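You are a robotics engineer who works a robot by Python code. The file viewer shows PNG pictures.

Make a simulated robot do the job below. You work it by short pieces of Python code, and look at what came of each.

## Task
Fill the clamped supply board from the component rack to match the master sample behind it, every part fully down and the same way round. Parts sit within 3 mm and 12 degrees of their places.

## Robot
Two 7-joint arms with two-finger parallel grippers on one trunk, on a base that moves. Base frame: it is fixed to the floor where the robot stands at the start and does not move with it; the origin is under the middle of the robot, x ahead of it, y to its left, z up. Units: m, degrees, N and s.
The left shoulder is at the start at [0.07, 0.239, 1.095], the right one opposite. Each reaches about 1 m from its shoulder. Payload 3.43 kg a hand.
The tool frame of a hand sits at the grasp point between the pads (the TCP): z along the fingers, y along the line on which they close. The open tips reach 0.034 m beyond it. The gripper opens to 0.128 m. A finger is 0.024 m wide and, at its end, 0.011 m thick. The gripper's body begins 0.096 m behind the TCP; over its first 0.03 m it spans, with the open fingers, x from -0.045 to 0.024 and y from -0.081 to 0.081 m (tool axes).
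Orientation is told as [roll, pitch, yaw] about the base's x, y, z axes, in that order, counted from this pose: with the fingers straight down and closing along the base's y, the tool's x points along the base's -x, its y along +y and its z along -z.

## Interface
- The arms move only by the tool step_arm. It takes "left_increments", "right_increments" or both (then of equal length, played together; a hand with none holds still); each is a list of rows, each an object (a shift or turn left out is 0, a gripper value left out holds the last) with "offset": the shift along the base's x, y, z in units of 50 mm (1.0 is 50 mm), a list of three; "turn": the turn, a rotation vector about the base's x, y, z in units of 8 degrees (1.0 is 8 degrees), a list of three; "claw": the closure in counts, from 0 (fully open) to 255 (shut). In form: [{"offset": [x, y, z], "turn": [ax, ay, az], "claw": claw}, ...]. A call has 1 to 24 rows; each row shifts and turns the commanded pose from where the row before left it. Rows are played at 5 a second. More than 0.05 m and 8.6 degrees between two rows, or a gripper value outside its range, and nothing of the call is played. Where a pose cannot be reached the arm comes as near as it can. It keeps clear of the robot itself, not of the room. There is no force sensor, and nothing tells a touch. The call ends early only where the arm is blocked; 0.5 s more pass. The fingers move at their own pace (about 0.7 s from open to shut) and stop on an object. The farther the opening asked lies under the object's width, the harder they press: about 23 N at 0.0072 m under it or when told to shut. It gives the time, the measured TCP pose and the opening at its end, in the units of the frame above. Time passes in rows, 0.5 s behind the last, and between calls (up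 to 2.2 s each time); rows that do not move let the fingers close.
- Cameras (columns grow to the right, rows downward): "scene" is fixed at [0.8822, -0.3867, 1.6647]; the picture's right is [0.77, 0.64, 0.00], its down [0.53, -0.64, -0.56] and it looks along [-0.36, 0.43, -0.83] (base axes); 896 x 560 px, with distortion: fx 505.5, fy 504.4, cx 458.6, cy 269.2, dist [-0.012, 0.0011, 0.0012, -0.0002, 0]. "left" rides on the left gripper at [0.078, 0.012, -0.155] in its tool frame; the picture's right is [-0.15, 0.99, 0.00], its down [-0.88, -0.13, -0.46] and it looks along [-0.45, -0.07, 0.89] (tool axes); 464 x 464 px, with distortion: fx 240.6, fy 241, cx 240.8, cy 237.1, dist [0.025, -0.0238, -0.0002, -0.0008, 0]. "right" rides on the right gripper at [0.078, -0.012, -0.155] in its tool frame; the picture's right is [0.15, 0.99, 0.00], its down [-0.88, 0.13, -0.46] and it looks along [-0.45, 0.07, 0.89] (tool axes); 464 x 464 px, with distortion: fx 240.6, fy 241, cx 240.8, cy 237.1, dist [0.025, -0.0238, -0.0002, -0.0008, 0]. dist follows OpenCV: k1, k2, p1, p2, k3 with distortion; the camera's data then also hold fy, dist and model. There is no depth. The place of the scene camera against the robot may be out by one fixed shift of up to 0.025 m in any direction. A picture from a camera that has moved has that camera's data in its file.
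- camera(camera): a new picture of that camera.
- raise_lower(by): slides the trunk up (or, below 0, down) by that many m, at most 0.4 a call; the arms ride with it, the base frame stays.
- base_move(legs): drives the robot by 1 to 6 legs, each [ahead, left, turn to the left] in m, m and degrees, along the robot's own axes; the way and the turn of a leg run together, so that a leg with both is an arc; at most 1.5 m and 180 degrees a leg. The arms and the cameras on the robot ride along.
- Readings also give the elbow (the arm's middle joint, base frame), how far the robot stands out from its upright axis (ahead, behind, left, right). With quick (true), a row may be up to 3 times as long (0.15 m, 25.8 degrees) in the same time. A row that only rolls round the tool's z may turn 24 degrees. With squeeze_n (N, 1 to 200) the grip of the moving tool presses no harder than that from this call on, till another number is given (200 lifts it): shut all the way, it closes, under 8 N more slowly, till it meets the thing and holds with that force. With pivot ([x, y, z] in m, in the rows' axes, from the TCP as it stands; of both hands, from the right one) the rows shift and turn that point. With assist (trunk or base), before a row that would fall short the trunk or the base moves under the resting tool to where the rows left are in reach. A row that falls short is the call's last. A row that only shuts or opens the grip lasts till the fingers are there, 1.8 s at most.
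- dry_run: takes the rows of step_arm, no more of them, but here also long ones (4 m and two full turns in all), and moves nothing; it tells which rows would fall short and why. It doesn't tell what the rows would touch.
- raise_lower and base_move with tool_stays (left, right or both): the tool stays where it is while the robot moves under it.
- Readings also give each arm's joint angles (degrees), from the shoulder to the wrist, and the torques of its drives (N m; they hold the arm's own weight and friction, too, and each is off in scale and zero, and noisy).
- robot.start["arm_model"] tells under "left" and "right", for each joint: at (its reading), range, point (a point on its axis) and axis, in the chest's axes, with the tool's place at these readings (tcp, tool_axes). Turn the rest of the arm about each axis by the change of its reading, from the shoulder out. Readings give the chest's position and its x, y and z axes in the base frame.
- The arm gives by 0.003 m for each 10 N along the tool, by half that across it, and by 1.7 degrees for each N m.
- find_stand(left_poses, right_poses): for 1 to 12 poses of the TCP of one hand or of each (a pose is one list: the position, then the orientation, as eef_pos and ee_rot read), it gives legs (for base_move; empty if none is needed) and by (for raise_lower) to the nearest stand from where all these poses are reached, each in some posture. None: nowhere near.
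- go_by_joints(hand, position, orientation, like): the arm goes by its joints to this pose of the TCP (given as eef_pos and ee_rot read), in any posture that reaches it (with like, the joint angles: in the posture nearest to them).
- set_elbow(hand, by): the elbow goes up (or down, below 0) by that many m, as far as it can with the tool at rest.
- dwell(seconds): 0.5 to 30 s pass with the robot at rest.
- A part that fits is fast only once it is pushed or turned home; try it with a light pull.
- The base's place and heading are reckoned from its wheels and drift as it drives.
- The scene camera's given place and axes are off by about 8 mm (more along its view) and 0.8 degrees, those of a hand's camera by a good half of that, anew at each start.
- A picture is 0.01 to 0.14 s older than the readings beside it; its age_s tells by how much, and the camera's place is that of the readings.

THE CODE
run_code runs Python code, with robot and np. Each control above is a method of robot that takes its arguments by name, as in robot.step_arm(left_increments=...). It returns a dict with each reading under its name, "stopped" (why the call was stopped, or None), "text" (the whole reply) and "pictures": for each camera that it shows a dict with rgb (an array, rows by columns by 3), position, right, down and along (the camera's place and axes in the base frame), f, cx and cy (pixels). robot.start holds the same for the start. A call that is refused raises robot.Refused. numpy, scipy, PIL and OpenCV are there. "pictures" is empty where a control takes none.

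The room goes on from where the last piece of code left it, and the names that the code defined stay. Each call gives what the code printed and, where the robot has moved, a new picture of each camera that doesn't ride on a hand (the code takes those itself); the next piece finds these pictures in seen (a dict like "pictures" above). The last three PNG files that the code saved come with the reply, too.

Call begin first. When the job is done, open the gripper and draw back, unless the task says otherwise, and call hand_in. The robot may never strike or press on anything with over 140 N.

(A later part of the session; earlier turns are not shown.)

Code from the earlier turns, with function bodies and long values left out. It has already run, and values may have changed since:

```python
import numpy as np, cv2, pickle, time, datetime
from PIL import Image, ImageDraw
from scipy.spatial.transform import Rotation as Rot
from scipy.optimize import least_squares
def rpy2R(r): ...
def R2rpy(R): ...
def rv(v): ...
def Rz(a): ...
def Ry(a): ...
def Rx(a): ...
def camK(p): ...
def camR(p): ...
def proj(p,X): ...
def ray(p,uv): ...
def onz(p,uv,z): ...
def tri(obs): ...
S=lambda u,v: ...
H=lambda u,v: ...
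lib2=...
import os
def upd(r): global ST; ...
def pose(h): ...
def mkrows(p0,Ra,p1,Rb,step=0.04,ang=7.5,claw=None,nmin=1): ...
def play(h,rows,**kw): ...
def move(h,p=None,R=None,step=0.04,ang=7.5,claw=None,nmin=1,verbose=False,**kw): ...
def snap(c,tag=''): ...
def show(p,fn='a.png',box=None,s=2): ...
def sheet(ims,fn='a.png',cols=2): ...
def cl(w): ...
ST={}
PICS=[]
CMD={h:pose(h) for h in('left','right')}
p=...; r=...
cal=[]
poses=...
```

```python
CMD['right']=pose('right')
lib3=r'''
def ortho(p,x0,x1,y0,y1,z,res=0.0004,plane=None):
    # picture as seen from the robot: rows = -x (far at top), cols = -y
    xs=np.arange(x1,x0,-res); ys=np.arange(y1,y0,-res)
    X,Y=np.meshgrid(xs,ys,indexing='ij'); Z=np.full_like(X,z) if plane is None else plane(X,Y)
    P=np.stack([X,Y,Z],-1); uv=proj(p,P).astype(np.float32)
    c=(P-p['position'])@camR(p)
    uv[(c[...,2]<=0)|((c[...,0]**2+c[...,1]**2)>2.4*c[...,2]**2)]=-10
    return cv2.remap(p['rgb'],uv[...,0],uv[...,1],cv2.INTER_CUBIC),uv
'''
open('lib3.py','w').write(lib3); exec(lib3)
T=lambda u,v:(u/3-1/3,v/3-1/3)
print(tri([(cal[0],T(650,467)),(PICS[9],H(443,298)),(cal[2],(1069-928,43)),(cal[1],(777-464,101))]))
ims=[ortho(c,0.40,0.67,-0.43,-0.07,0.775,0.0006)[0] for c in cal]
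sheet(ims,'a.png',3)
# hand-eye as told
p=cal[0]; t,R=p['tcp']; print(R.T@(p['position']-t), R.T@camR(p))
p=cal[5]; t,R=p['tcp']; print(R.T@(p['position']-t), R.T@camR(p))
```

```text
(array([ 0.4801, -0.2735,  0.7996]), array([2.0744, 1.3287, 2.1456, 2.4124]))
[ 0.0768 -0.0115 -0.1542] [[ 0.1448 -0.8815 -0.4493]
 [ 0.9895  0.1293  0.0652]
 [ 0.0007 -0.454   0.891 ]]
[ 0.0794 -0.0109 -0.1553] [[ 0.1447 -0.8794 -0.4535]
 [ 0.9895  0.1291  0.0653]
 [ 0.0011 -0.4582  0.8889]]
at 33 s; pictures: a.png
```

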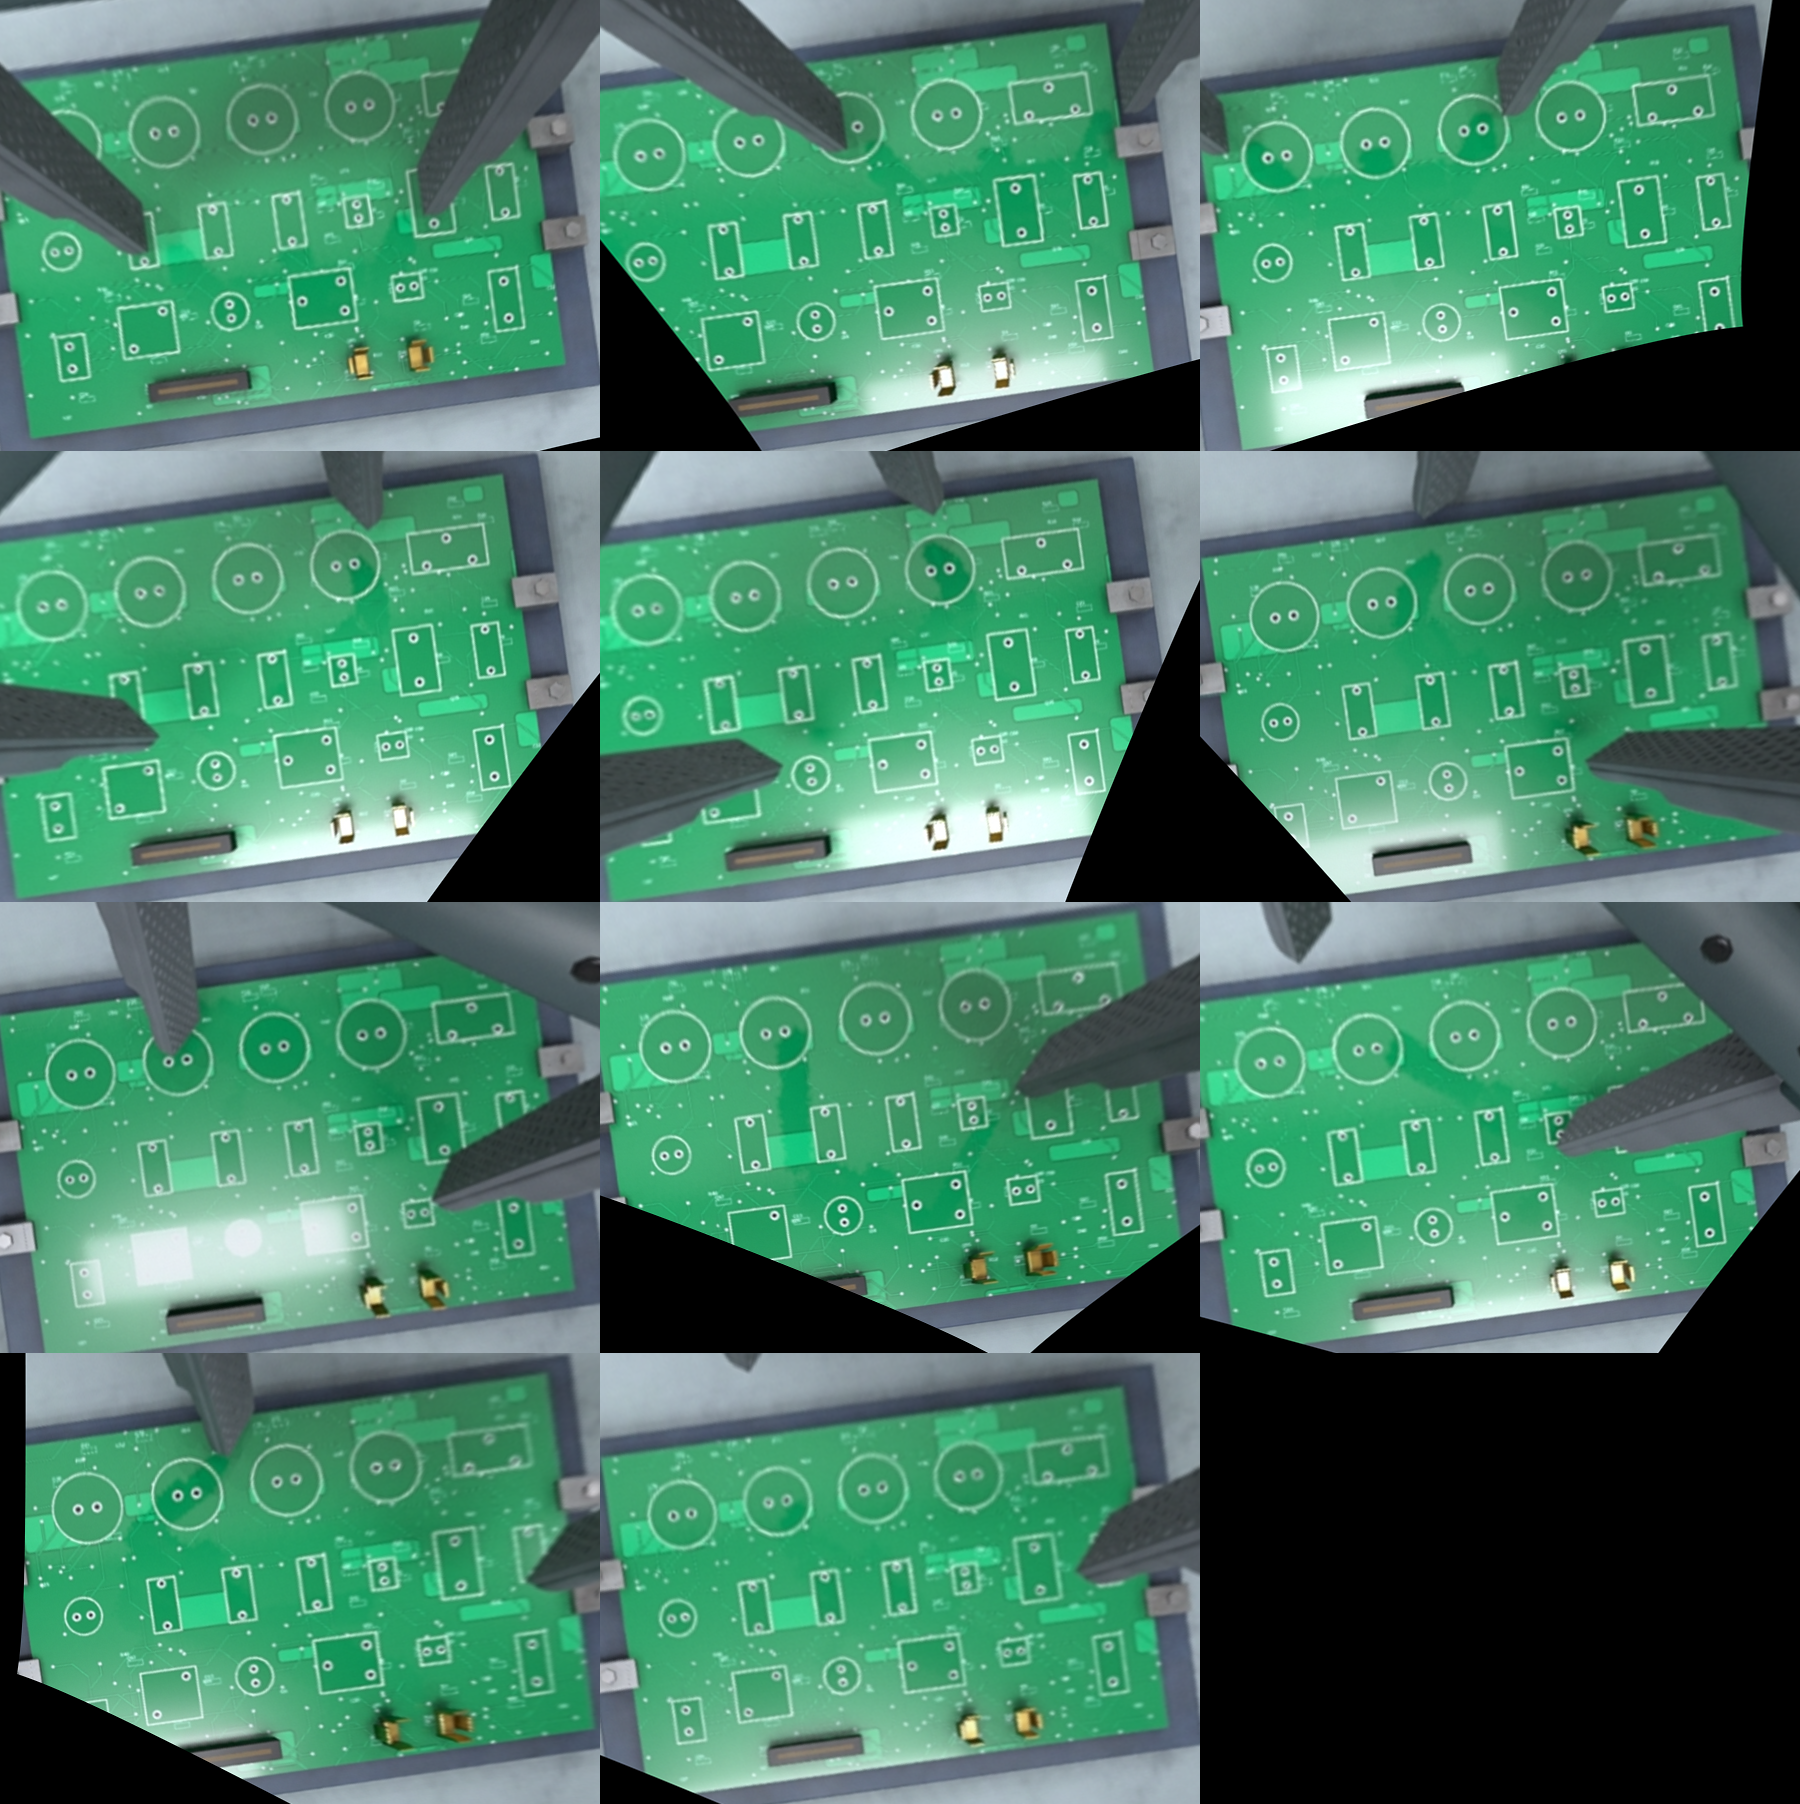

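```python
for c in cal:
    t,R=c['tcp']; print(R.T@(c['position']-t), np.degrees(Rot.from_matrix(R.T@camR(c)@(cal[0]['tcp'][1].T@camR(cal[0])).T).as_rotvec()).round(2))
ims=[ortho(c,0.40,0.65,-0.43,-0.07,0.80,0.0006)[0] for c in cal]
sheet(ims,'a.png',3)
```

```text
[ 0.0768 -0.0115 -0.1542] [0. 0. 0.]
[ 0.0776 -0.0119 -0.1557] [-0.07 -0.19 -0.02]
[ 0.0766 -0.011  -0.1563] [-0.09 -0.07 -0.03]
[ 0.0756 -0.013  -0.1554] [-0.01 -0.2  -0.18]
[ 0.0759 -0.0128 -0.1552] [-0.02 -0.23 -0.13]
[ 0.0794 -0.0109 -0.1553] [-0.01 -0.27  0.01]
[ 0.0781 -0.0127 -0.154 ] [-0.18 -0.17 -0.12]
[ 0.0788 -0.0104 -0.1566] [-0.03 -0.15 -0.09]
[ 0.0777 -0.0121 -0.1557] [-0.05 -0.03 -0.09]
[ 0.0769 -0.011  -0.1549] [ 0.04 -0.   -0.11]
[ 0.0782 -0.0109 -0.157 ] [-0.07 -0.1  -0.01]
at 33 s; pictures: a.png
```

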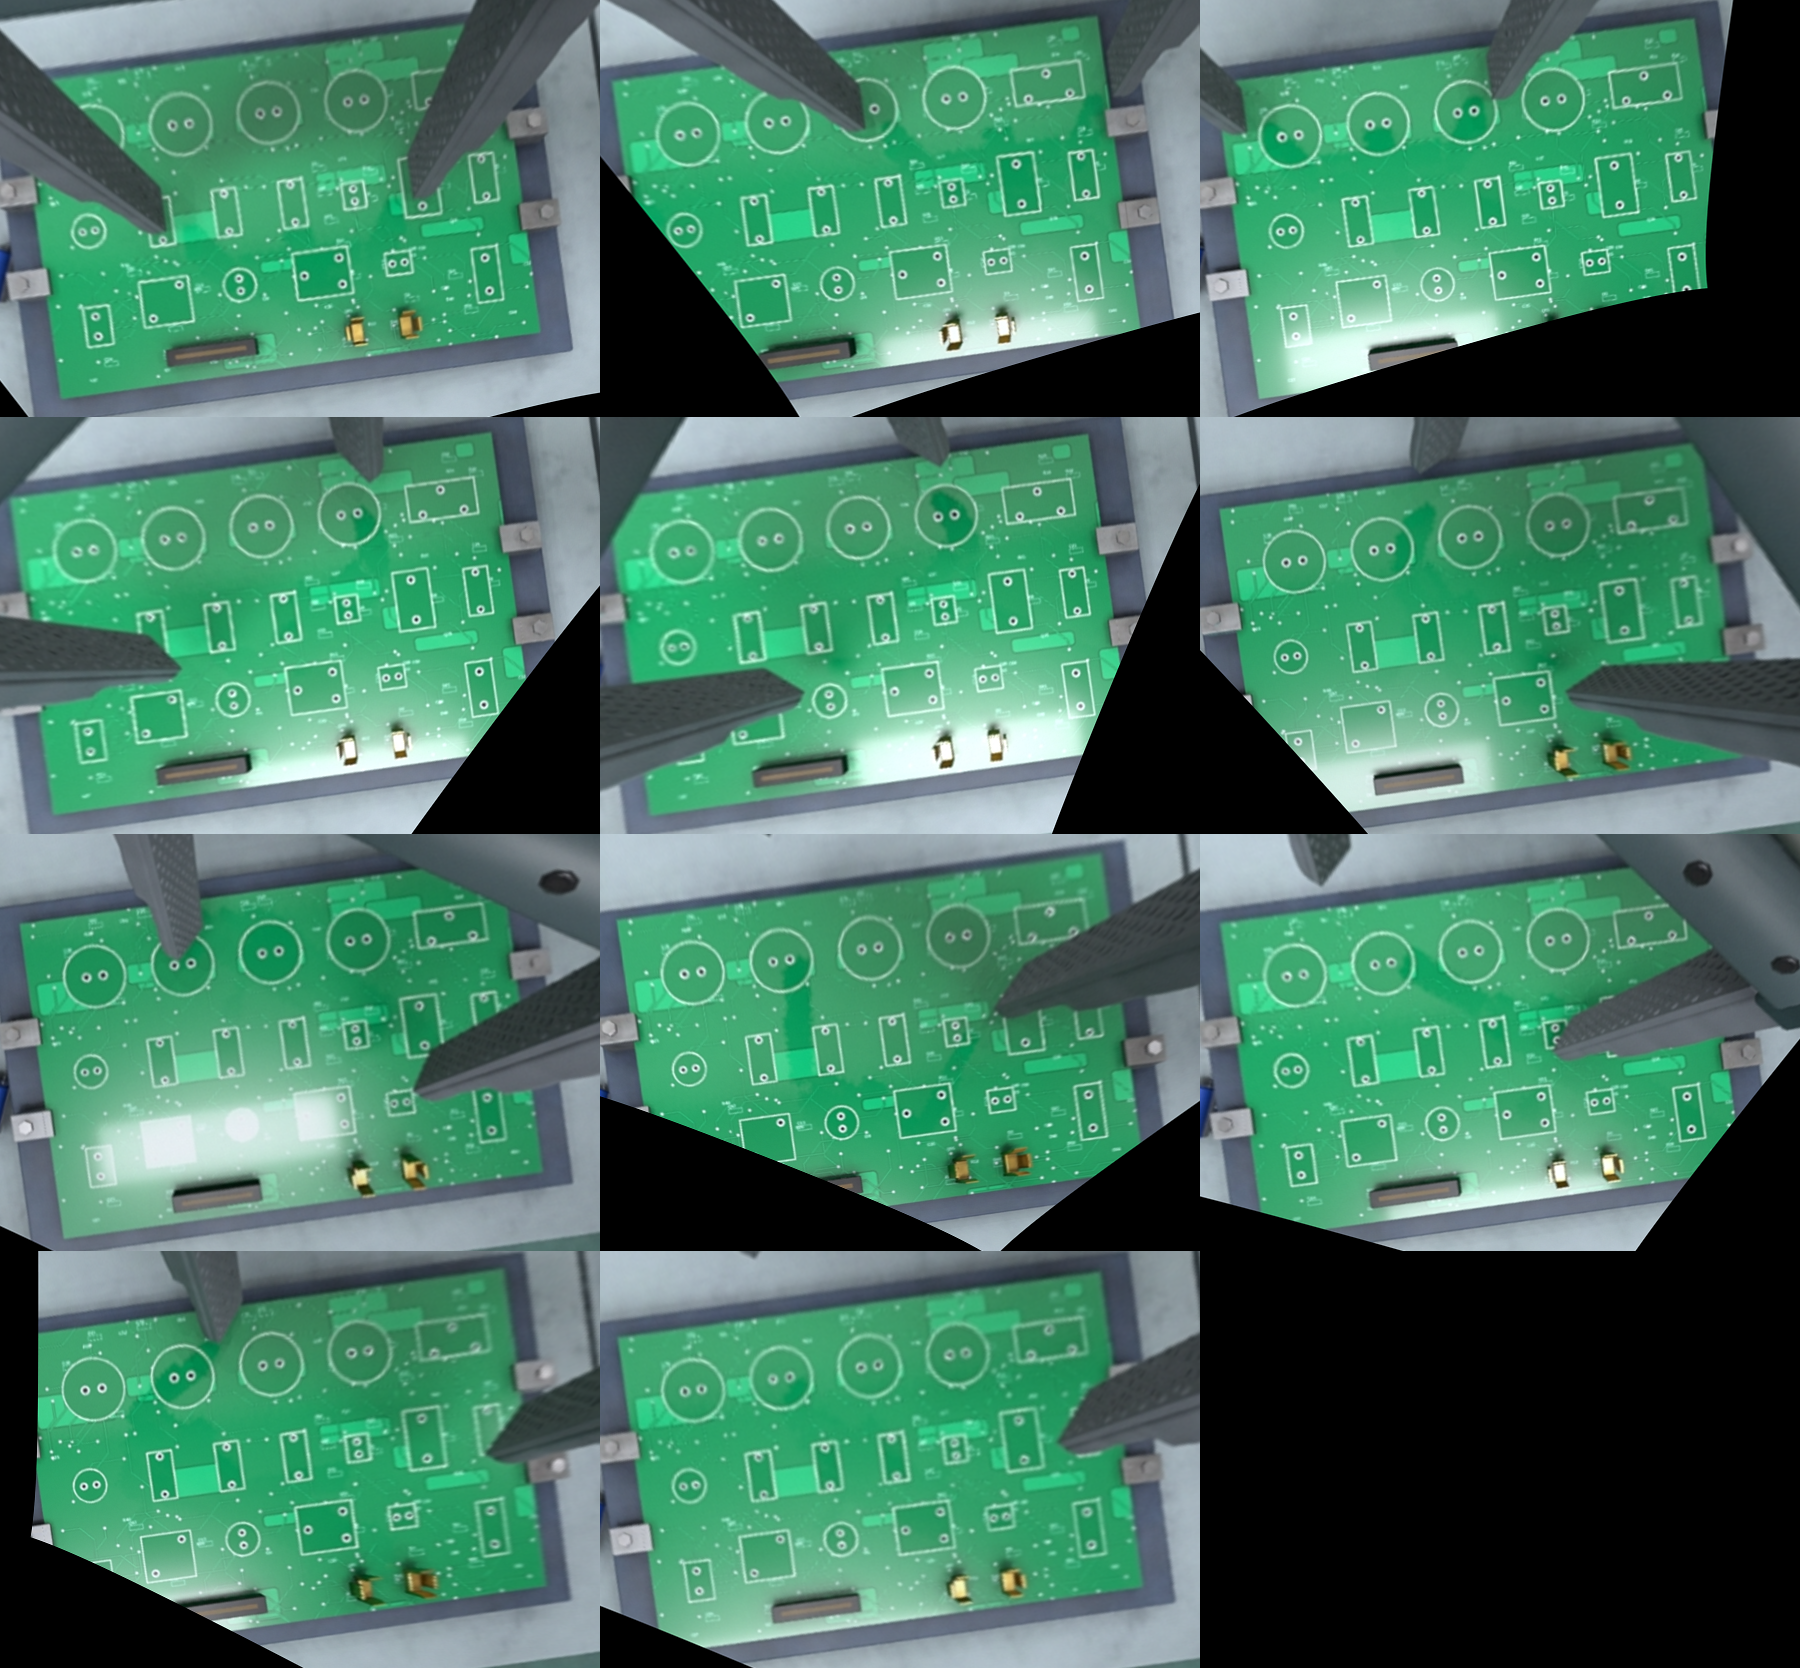

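```python
from scipy import ndimage as ndi
from scipy.spatial import cKDTree
lib4=r'''
from scipy import ndimage as ndi
from scipy.spatial import cKDTree
def subpix(S,r,c):
    def f(a,b,c_): 
        d=a-2*b+c_
        return 0 if d>=0 else 0.5*(a-c_)/d
    return r+f(S[r-1,c],S[r,c],S[r+1,c]), c+f(S[r,c-1],S[r,c],S[r,c+1])
def peaks(S,th,size):
    m=(S==ndi.maximum_filter(S,size))&(S>th); m[:2]=m[-2:]=False; m[:,:2]=m[:,-2:]=False
    return [(*subpix(S,r,c),S[r,c]) for r,c in zip(*np.nonzero(m))]
def boardfeats(p,z,box=(0.40,0.66,-0.43,-0.07),res=0.0003):
    im,uv=ortho(p,*box,z,res); g=im[...,0].astype(np.float32)
    n=13; yy,xx=np.mgrid[-n:n+1,-n:n+1]*res*1e3; rr=np.hypot(xx,yy)
    ring=ndi.gaussian_filter(((rr>1.35)&(rr<2.7)).astype(np.float32)-0.2*(rr<=1.35),0.6/res/1e3)
    dot=ndi.gaussian_filter((rr<0.7).astype(np.float32),0.6/res/1e3)[3:-3,3:-3]
    out=[]
    green=ndi.uniform_filter((im[...,1].astype(float)-im[...,0]),25)
    for kind,tp,th in((0,ring,0.6),(1,dot,0.86)):
        k=tp.shape[0]//2
        S=np.pad(cv2.matchTemplate(g,tp.astype(np.float32),cv2.TM_CCOEFF_NORMED),k)
        A=np.pad(cv2.matchTemplate(g,(tp-tp.mean()).astype(np.float32),cv2.TM_CCORR),k)/((tp-tp.mean())**2).sum()
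        for r,c,s in peaks(S,th,9):
            if A[int(r),int(c)]<45 or green[int(r),int(c)]<15: continue
            X=np.array([box[1]-r*res,box[3]-c*res,z]); u=proj(p,X)
            if not(4<u[0]<459 and 4<u[1]<459): continue
            out.append([X[0],X[1],u[0],u[1],kind,s])
    return np.array(out).reshape(-1,6)
'''
open('lib4.py','w').write(lib4); exec(lib4)
calp=cal+[PICS[9]]
F=[boardfeats(c,0.80) for c in calp]
print([(int((f[:,4]==0).sum()),int((f[:,4]==1).sum())) for f in F])
im=Image.fromarray(ortho(cal[2],0.40,0.66,-0.43,-0.07,0.80,0.0003)[0]); d=ImageDraw.Draw(im)
for f in F[2]:
    r=(0.66-f[0])/0.0003;c=(-0.07-f[1])/0.0003; d.ellipse([c-12,r-12,c+12,r+12],outline='red' if f[4]==0 else 'blue')
im.save('a.png')
```

```text
[(34, 81), (36, 71), (40, 63), (36, 61), (37, 51), (33, 68), (31, 68), (35, 76), (36, 75), (39, 68), (35, 61), (32, 80)]
at 33 s; pictures: a.png
```

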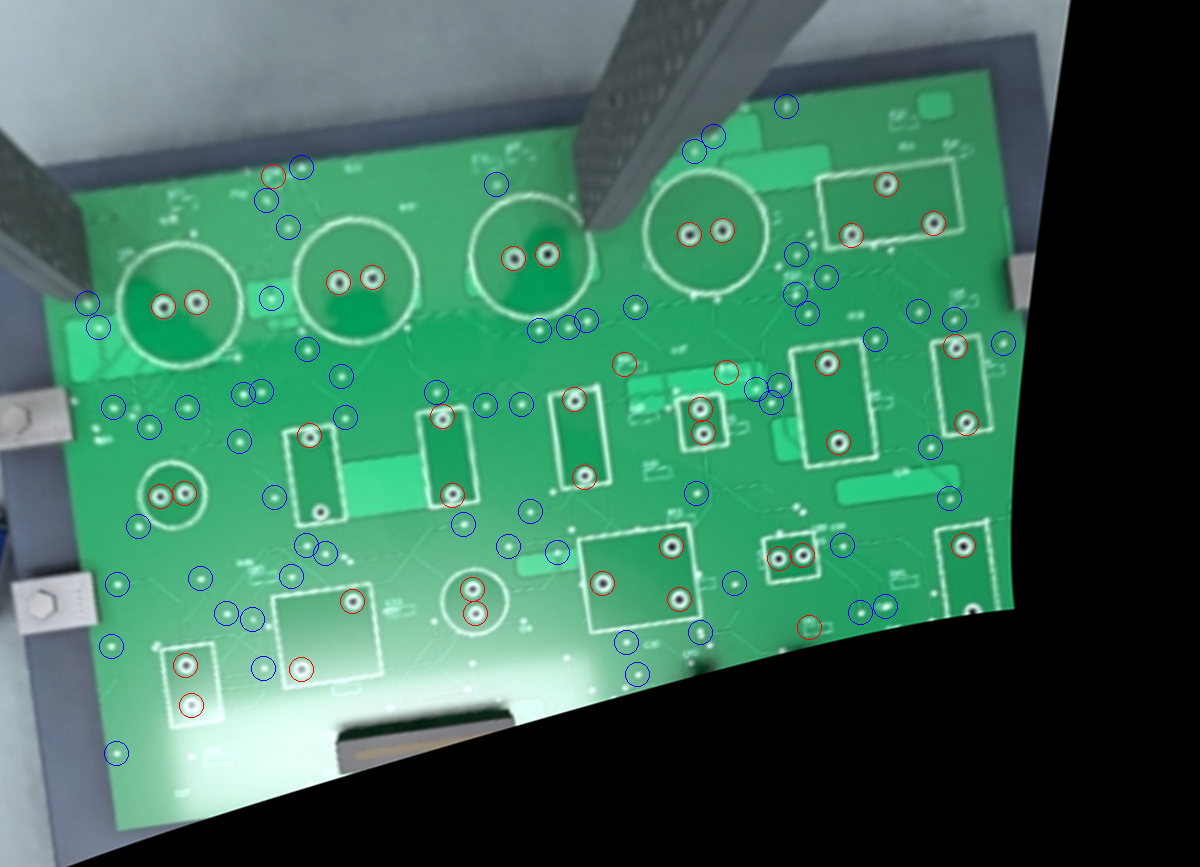

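```python
def align2d(A,kA,B,kB,maxs=0.012):
    # find affine map A->B by voting + icp
    best=(0,None)
    dd=(B[None]-A[:,None]).reshape(-1,2); ok=(kA[:,None]==kB[None]).reshape(-1)&(np.abs(dd).max(1)<maxs); dd=dd[ok]
    t=cKDTree(dd); cnt=np.array([len(x) for x in t.query_ball_point(dd,0.0015)]); s=dd[cnt.argmax()]
    A2=A+s; tb=cKDTree(np.c_[B,kB])
    for th in(0.002,0.0015,0.0012,0.001):
        d,j=tb.query(np.c_[A2,kA]); m=d<th
        Hm,_=cv2.findHomography(A[m],B[j[m]],0); A2=cv2.perspectiveTransform(A[None],Hm)[0]
    d,j=tb.query(np.c_[A2,kA]); return A2,j,d<0.001
MP=F[0][:,[0,1,4]].copy(); OBS=[]
for i,f in enumerate(F):
    A2,j,m=align2d(f[:,:2],f[:,4],MP[:,:2],MP[:,2])
    for k in range(len(f)):
        if m[k]: OBS.append((i,j[k],f[k,2],f[k,3]))
        else: MP=np.r_[MP,[[A2[k,0],A2[k,1],f[k,4]]]]; OBS.append((i,len(MP)-1,f[k,2],f[k,3]))
    print(i,m.sum(),len(f),end='; ')
OBS=np.array(OBS); cnt=np.bincount(OBS[:,1].astype(int)); keep=np.nonzero(cnt>=3)[0]; remap={k:n for n,k in enumerate(keep)}
OBS=np.array([[o[0],remap[int(o[1])],o[2],o[3]] for o in OBS if int(o[1]) in remap]); MP=MP[keep]
print(len(MP),len(OBS))
def mkcam(p,pos,Rc,**kw):
    q=dict(p); q['position']=pos; q['right'],q['down'],q['along']=Rc.T; q.update(kw); return q
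he_t0=np.array([0.078,-0.012,-0.155]); he_R0=Rot.from_matrix(np.array([c['tcp'][1].T@camR(c) for c in cal])).mean().as_matrix()
nI=len(calp); nP=len(MP); oi=OBS[:,0].astype(int); oj=OBS[:,1].astype(int)
def unpack(x):
    return x[:6],x[6:9],x[9:12],x[12:12+6*nI].reshape(nI,6),x[12+6*nI:].reshape(nP,2)
def cams(x):
    he,pl,intr,dp,P=unpack(x); out=[]
    for i,c in enumerate(calp):
        t,R=c['tcp']; t=t+dp[i,:3]; R=rv(dp[i,3:])@R
        out.append(mkcam(c,t+R@(he_t0+he[:3]),R@rv(he[3:])@he_R0,f=c['f']*(1+intr[0]),fy=c['fy']*(1+intr[0]),cx=c['cx']+intr[1],cy=c['cy']+intr[2]))
    return out
def res(x):
    he,pl,intr,dp,P=unpack(x); X=np.c_[P,pl[0]+pl[1]*(P[:,0]-0.53)+pl[2]*(P[:,1]+0.25)]
    r=np.zeros((len(OBS),2))
    for i,c in enumerate(cams(x)): r[oi==i]=proj(c,X[oj[oi==i]])-OBS[oi==i,2:]
    return np.r_[r.ravel()/0.12,(dp[:,:3]/0.001).ravel(),(dp[:,3:]/0.002).ravel(),he[:3]/0.005,he[3:]/0.01,intr/[0.005,2,2],pl[1:]/0.005]
x0=np.r_[np.zeros(6),0.8,0,0,0,0,0,np.zeros(6*nI),MP[:,:2].ravel()]
sol=least_squares(res,x0,loss='soft_l1',x_scale='jac',max_nfev=30)
he,pl,intr,dp,P=unpack(sol.x); r=res(sol.x)[:2*len(OBS)]*0.12
print('rms px',r.std(),np.median(abs(r)),'he',he[:3]*1e3,np.degrees(he[3:]),'plane',pl,'intr',intr)
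for i,c in enumerate(calp): print((dp[i,:3]*1e3).round(2),np.degrees(dp[i,3:]).round(2),' true-cmd',((c['tcp'][0]+dp[i,:3]-c['cmd'][0])*1e3).round(1),' cam-told',((cams(sol.x)[i]['position']-c['position']-c['tcp'][1]@he[:3])*1e3).round(2))
```

```text
0 115 115; 1 84 107; 2 96 103; 3 97 97; 4 87 88; 5 98 101; 6 98 99; 7 109 111; 8 107 111; 9 104 107; 10 95 96; 11 110 112; 133 1210
rms px 0.07895376758292122 0.04300150748692033 he [0.8381 1.782  0.9912] [ 0.373   0.0949 -0.3397] plane [ 0.8012  0.0005 -0.0002] intr [ 0.0001 -0.4921 -0.4664]
[-0.02 -0.14 -0.43] [-0.04 -0.03 -0.01]  true-cmd [-2.  -1.8  1.9]  cam-told [-1.22 -0.7   0.3 ]
[-1.02  0.05 -0.  ] [-0.04  0.01 -0.01]  true-cmd [-1.8 -1.4  1.4]  cam-told [-1.42 -0.   -0.72]
[-0.86 -0.97  1.16] [ 0.02  0.05 -0.02]  true-cmd [-3.2 -1.4 -0.2]  cam-told [-1.99 -2.19 -0.1 ]
[ 0.25 -1.76 -0.03] [ 0.08 -0.05  0.07]  true-cmd [-3.7 -1.6  3.5]  cam-told [-2.23 -3.03 -0.6 ]
[ 0.25 -2.53  0.08] [-0.    0.01  0.09]  true-cmd [-4.  -2.   2.8]  cam-told [-1.36 -3.98 -0.08]
[2.25 0.88 0.22] [-0.06 -0.02 -0.1 ]  true-cmd [1.3 0.6 2.3]  cam-told [ 2.11 -0.64 -0.14]
[ 0.83 -0.18 -1.  ] [ 0.01 -0.14  0.02]  true-cmd [-0.4  2.2  2. ]  cam-told [ 1.17  0.34 -0.23]
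[0.12 1.42 0.28] [0.07 0.01 0.  ]  true-cmd [-0.5  2.4  2.5]  cam-told [ 0.6  -0.51 -1.2 ]
[0.7  0.45 0.58] [-0.02  0.04  0.03]  true-cmd [-0.3  1.1  2.9]  cam-told [0.61 0.86 0.08]
[ 0.91 -0.1  -2.  ] [ 0.02  0.11 -0.04]  true-cmd [-1.7  1.6  1.9]  cam-told [-0.23 -0.37 -1.59]
[0.56 0.9  0.07] [ 0.01  0.01 -0.01]  true-cmd [-0.9  3.7  0.4]  cam-told [ 0.22 -0.2  -1.9 ]
[ 0.34 -0.45 -0.16] [-0.06 -0.01 -0.02]  true-cmd [-0.9 -2.6  1.6]  cam-told [-0.72 -0.74 -1.11]
at 33 s; pictures: none, as the robot has not moved
```

```python
BZ=float(pl[0]); BMAP=np.c_[P,pl[0]+pl[1]*(P[:,0]-0.53)+pl[2]*(P[:,1]+0.25),MP[:,2]]
HE={'right':(he_t0+he[:3],rv(he[3:])@he_R0,dict(f=240.6*(1+intr[0]),fy=241*(1+intr[0]),cx=240.8+intr[1],cy=237.1+intr[2]))}
CALC=cams(sol.x)
pickle.dump((BMAP,HE),open('calib.pkl','wb'))
p0,Ra=CMD['right']
t=time.time(); r=robot.dry_run(right_increments=mkrows(p0,Ra,[0.80,-0.22,0.96],rpy2R([0,0,8]))); print(time.time()-t,r)
r=robot.dry_run(right_increments=mkrows(p0,Ra,[0.56,-0.22,0.96],rpy2R([0,0,100]))); print(r)
```

```text
0.14315009117126465 {'stopped': None, 'text': 'every row is in reach', 'every row is in reach': '', 'pictures': {}}
{'stopped': None, 'text': 'right hand would fall short: row 13, 14, 15, 16, 17, 18 (row 13: joint 6, 7 at its end (1 is at the shoulder); short by 0.001 m and 3.0 degrees; another posture of the arm reaches the last pose; with assist the robot looks for a place from which the rows are in reach)', 'right hand would fall short': 'row 13, 14, 15, 16, 17, 18 (row 13: joint 6, 7 at its end (1 is at the shoulder); short by 0.001 m and 3.0 degrees; another posture of the arm reaches the last pose; with assist the robot looks for a place from which the rows are in reach)', 'pictures': {}}
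at 33 s; pictures: scene
```

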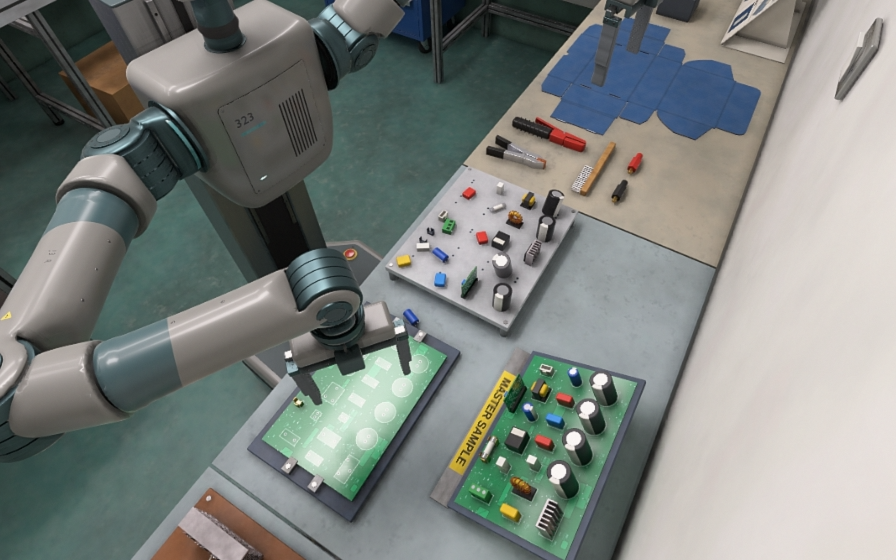

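```python
lib5=r'''
def mkcam(p,pos,Rc,**kw):
    q=dict(p); q['position']=pos; q['right'],q['down'],q['along']=Rc.T; q.update(kw); return q
def move(h,p=None,R=None,step=0.04,ang=7.5,claw=None,nmin=1,verbose=False,check=True,**kw):
    p0,Ra=CMD[h]
    p=p0.copy() if p is None else np.asarray(p,float); R=Ra if R is None else R
    rows=mkrows(p0,Ra,p,R,step,ang,claw,nmin)
    if check and (np.linalg.norm(p-p0)>0.004 or np.linalg.norm(R-Ra)>0.02):
        d=robot.dry_run(**{h+'_increments':rows if len(rows)<=24 else mkrows(p0,Ra,p,R,1,360,None,24)})
        if 'every row is in reach' not in d['text']: raise RuntimeError(d['text'])
    r=play(h,rows,**kw)
    pm,Rm=pose(h)
    CMD[h]=(p.copy(),R.copy())
    e=pm-p; ea=np.degrees(Rot.from_matrix(Rm@R.T).as_rotvec())
    if r['stopped'] or verbose or np.linalg.norm(e)>0.008 or np.linalg.norm(ea)>1.5:
        print(h,'at',pm,R2rpy(Rm).round(1),'err mm',(e*1e3).round(1),'deg',ea.round(2),'open',ST[h+'_opening'])
    if r['stopped'] or 'short' in r['text']:
        print(r['text'][:300],'...',[l for l in r['text'].split('\n') if 'short' in l]); CMD[h]=(pm,Rm); raise RuntimeError('stopped')
    return r
def cal_cam(p):
    if p['cam'] not in HE: return p
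    t,R=p['tcp']; ht,hR,intr=HE[p['cam']]
    return mkcam(p,t+R@ht,R@hR,**intr)
def look(c,tag='',wait=0):
    if wait: upd(robot.dwell(seconds=wait))
    return cal_cam(snap(c,tag))
def up(im): return im.transpose(Image.ROTATE_180)
'''
open('lib5.py','w').write(lib5); exec(lib5)
move('right',[0.60,-0.24,0.98],rpy2R([0,0,0]))
mas=[]
for P_,o in [([0.80,-0.22,0.98],[0,0,0]),([0.80,-0.29,0.92],[0,0,0]),([0.80,-0.15,0.92],[0,0,0]),([0.86,-0.15,0.92],[0,0,0]),([0.86,-0.29,0.92],[0,0,0])]:
    move('right',P_,rpy2R(o),verbose=True); mas.append(look('right','master'))
up(show(mas[0],None,(0,0,464,330),3)).save('a.png')
sheet([up(show(m,None,(0,0,464,330),2)) for m in mas[1:]],'b.png',2)
```

```text
right at [ 0.7987 -0.2195  0.9814] [ 0.1  0.4 -0.1] err mm [-1.3  0.5  1.4] deg [ 0.1  0.4 -0.1] open 0.1278
right at [ 0.7991 -0.2909  0.9225] [ 0.   0.1 -0.1] err mm [-0.9 -0.9  2.5] deg [ 0.   0.1 -0.1] open 0.1278
right at [ 0.8003 -0.1488  0.9216] [-0.2  0.1 -0.1] err mm [0.3 1.2 1.6] deg [-0.2  0.1 -0.1] open 0.1278
Traceback (most recent call last):
  File "code11", line 34, in <module>
    move('right',P_,rpy2R(o),verbose=True); mas.append(look('right','master'))
    ~~~~^^^^^^^^^^^^^^^^^^^^^^^^^^^^^^^^^^
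RuntimeError: right hand would fall short: row 2 (row 2: the arm is stretched; short by 0.029 m and 0.0 degrees; no clear posture reaches the last pose from here; it does with the base 0.1 m ahead and 0.0 to the left; it does with the tool turned by [21.0, -21.0, 0.0] degrees about the base axes; with assist the robot looks for a place from which the rows are in reach)
at 39 s; pictures: scene
```

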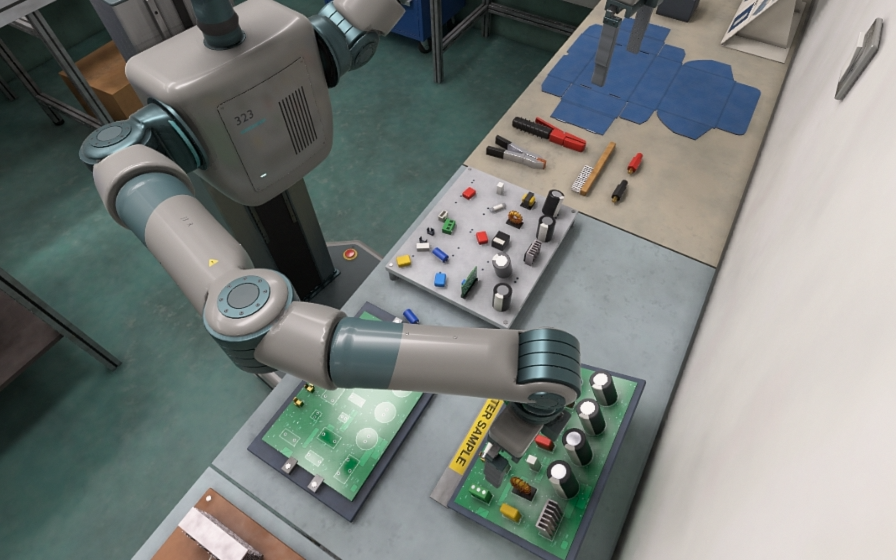

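```python
up(show(mas[0],None,(60,40,420,330),4)).save('a.png')
up(show(mas[1],None,(0,0,464,330),3.5)).save('b.png')
up(show(mas[2],None,(0,0,464,330),3.5)).save('c.png')
```

```text
at 39 s; pictures: a.png, b.png, c.png
```

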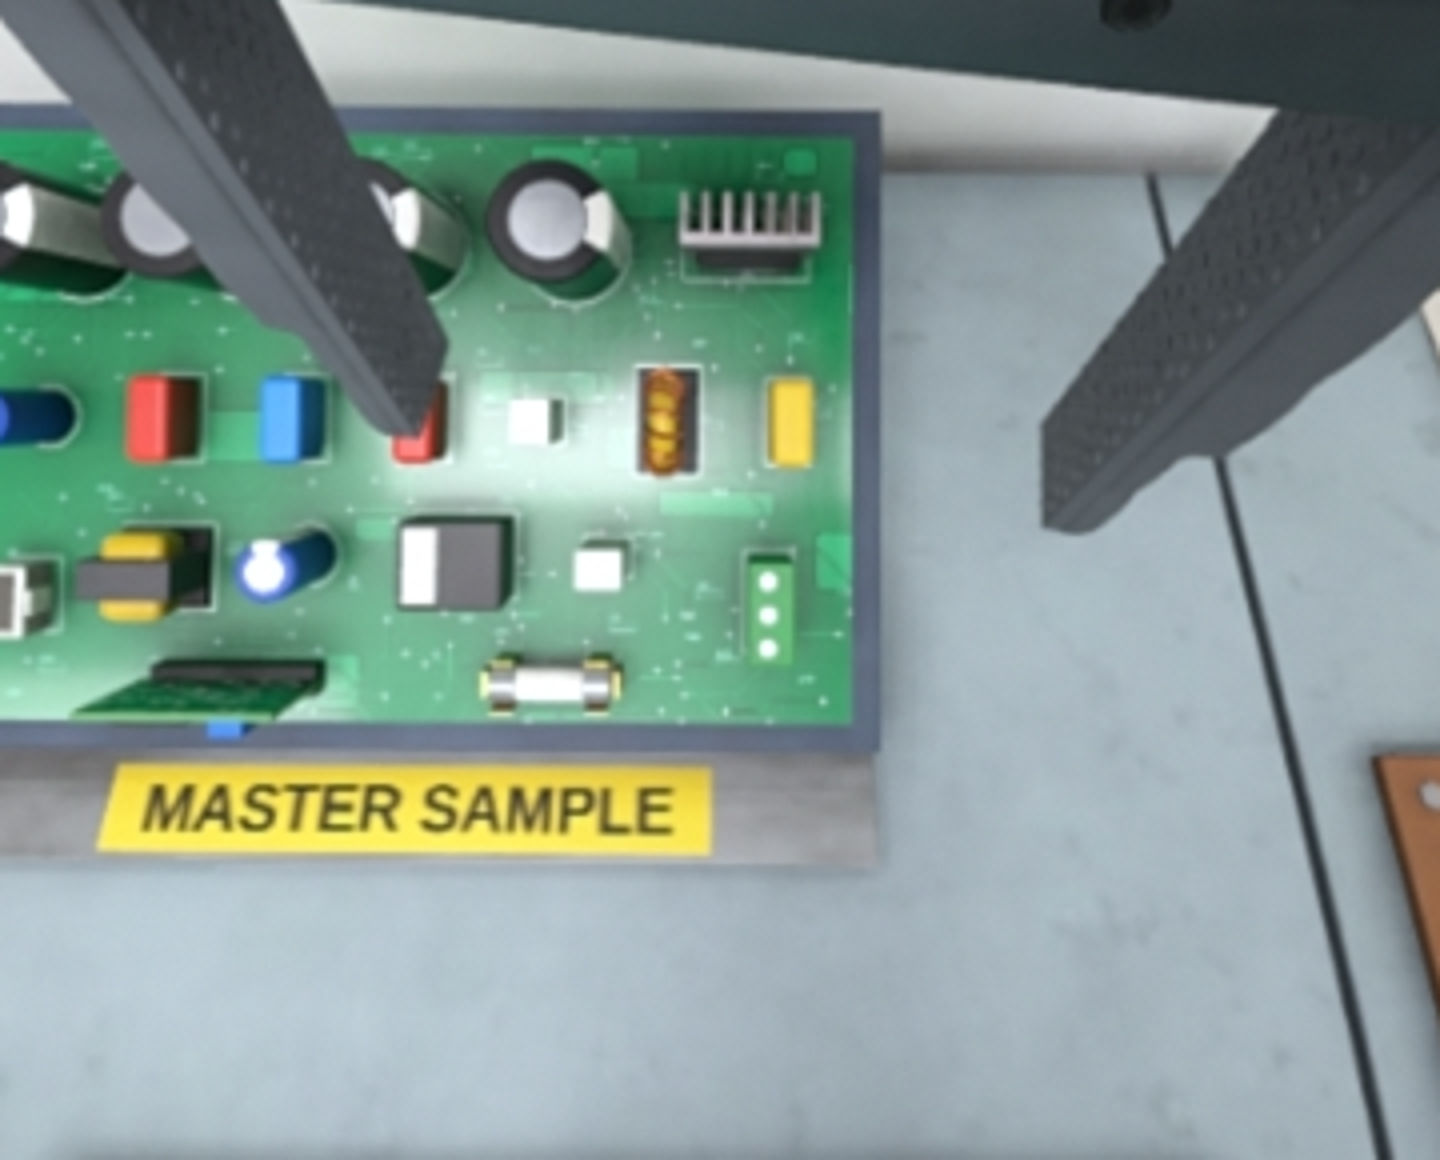

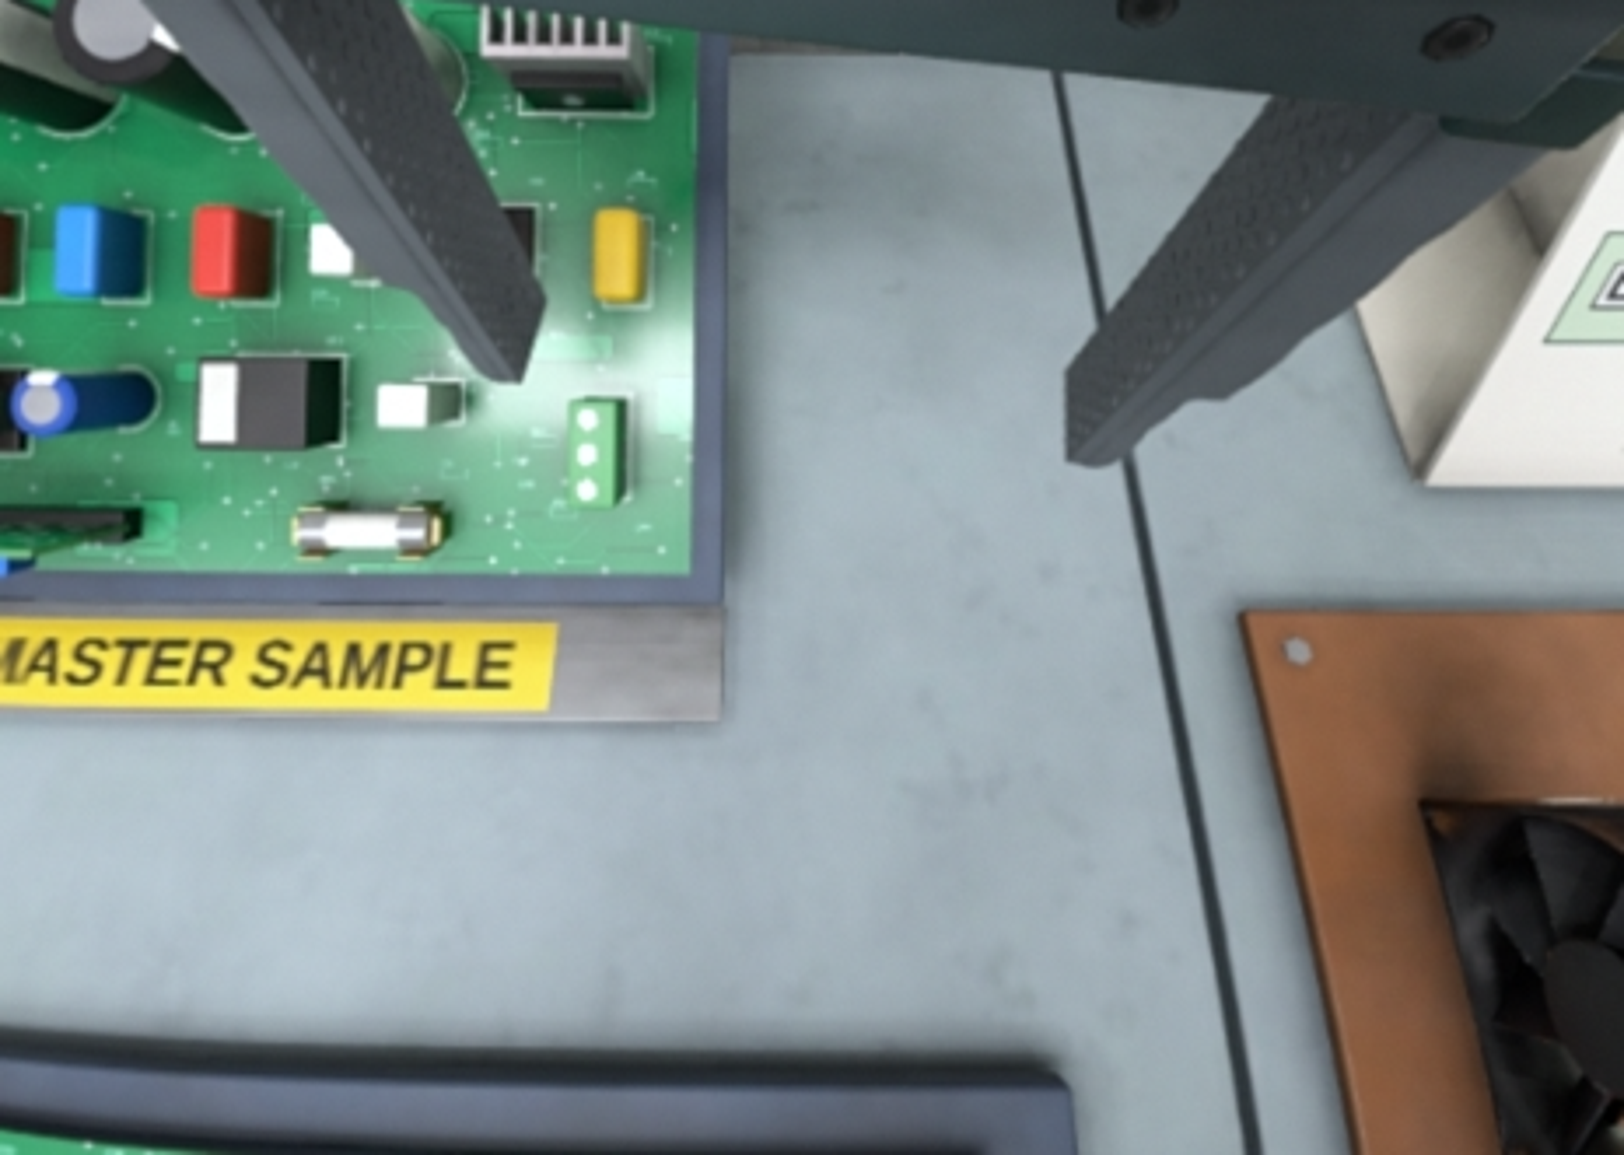

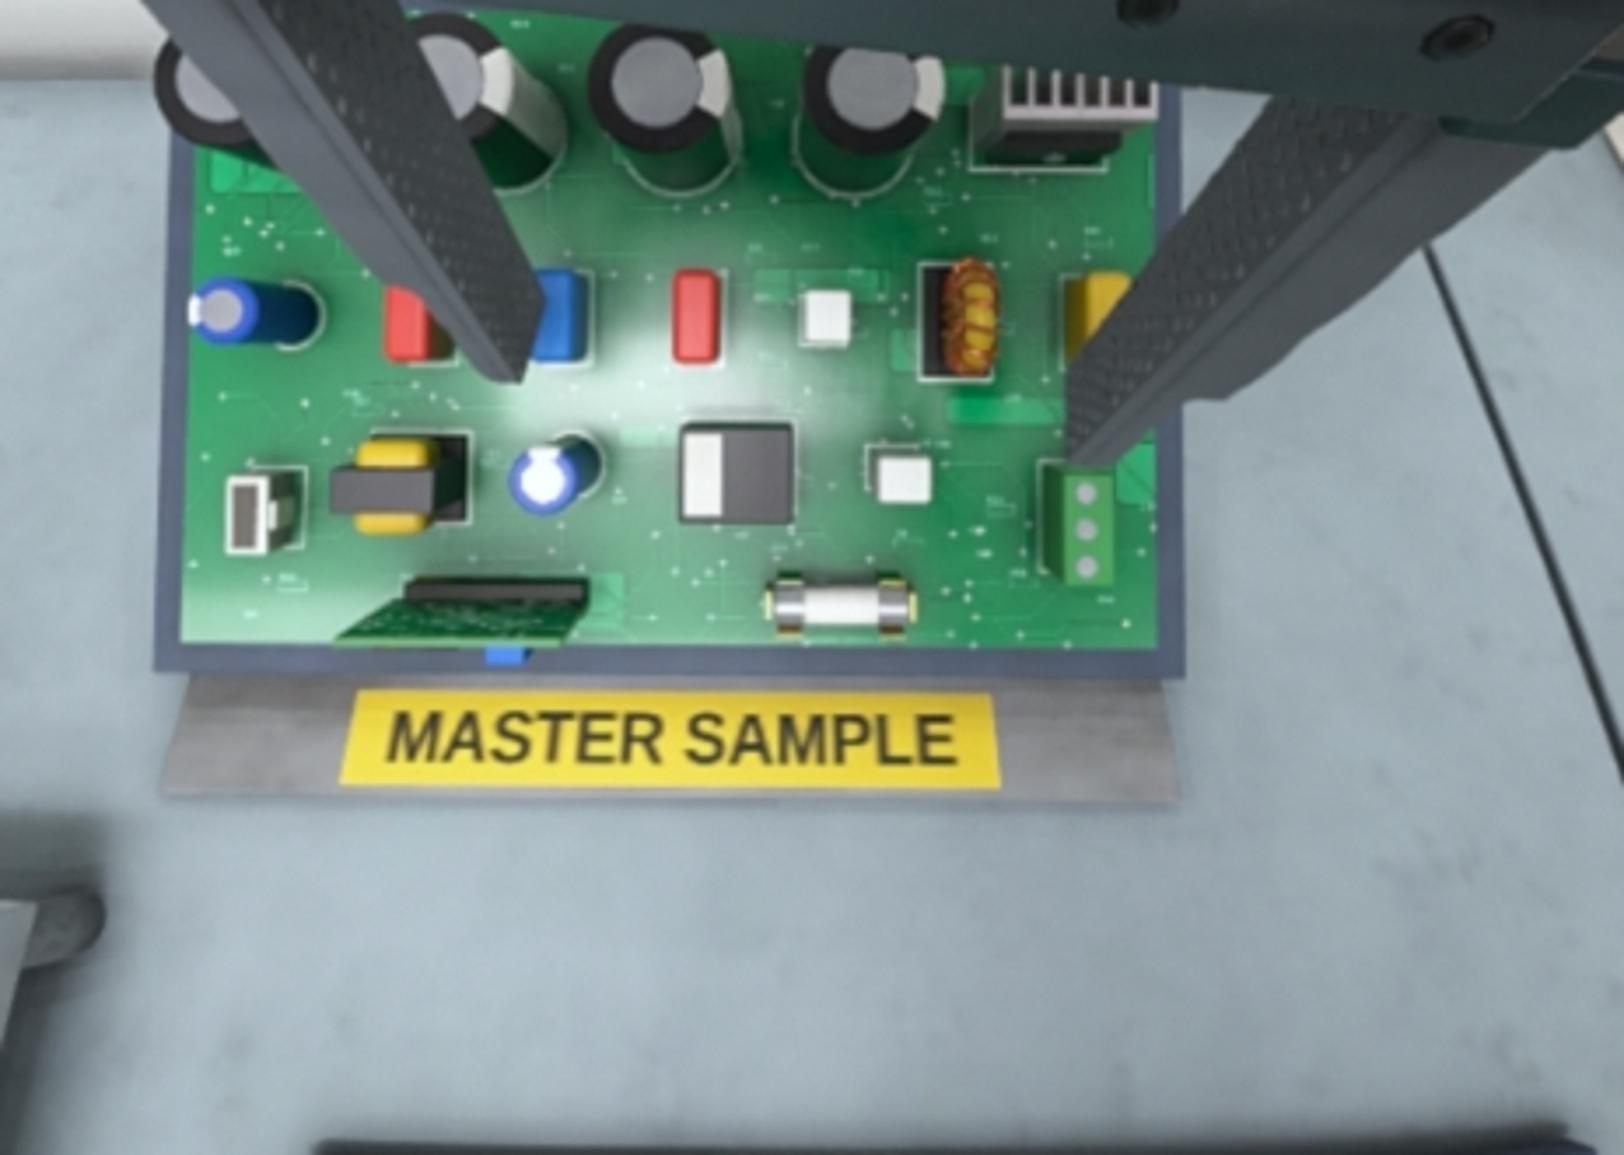

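```python
move('right',[0.79,-0.15,1.0],verbose=True)
mas.append(look('right','master'))
up(show(mas[-1],None,(60,40,420,330),4)).save('a.png')
U=lambda u,v,box,s:(box[2]-(u+0.5)/s-0.5,box[3]-(v+0.5)/s-0.5)
b0=(60,40,420,330);b1=(0,0,464,330)
print('front right corner',tri([(mas[0],U(851,723,b0,4)),(mas[1],U(690,575,b1,3.5)),(mas[2],U(1156,648,b1,3.5))]))
print('relay top corner',tri([(mas[0],U(400,522,b0,4)),(mas[1],U(200,362,b1,3.5)),(mas[2],U(683,432,b1,3.5))]))
print('sink outline',tri([(mas[0],U(808,280,b0,4)),(mas[1],U(650,116,b1,3.5)),(mas[2],U(1107,170,b1,3.5))]))
print('cap top',tri([(mas[0],U(547,218,b0,4)),(mas[2],U(872,85,b1,3.5))]))
```

```text
right at [ 0.7892 -0.1514  1.0002] [-0.1  0.1  0. ] err mm [-0.8 -1.4  0.2] deg [-0.1  0.1  0. ] open 0.1278
front right corner (array([ 0.7658, -0.2676,  0.8075]), array([0.6396, 0.591 , 1.2079]))
relay top corner (array([ 0.7957, -0.122 ,  0.8535]), array([0.3714, 0.6326, 0.5218]))
sink outline (array([ 0.8915, -0.2347,  0.869 ]), array([0.7568, 0.1884, 1.05  ]))
cap top (array([ 0.8698, -0.1604,  0.9167]), array([0.5842, 0.7491]))
at 40 s; pictures: scene, a.png
```

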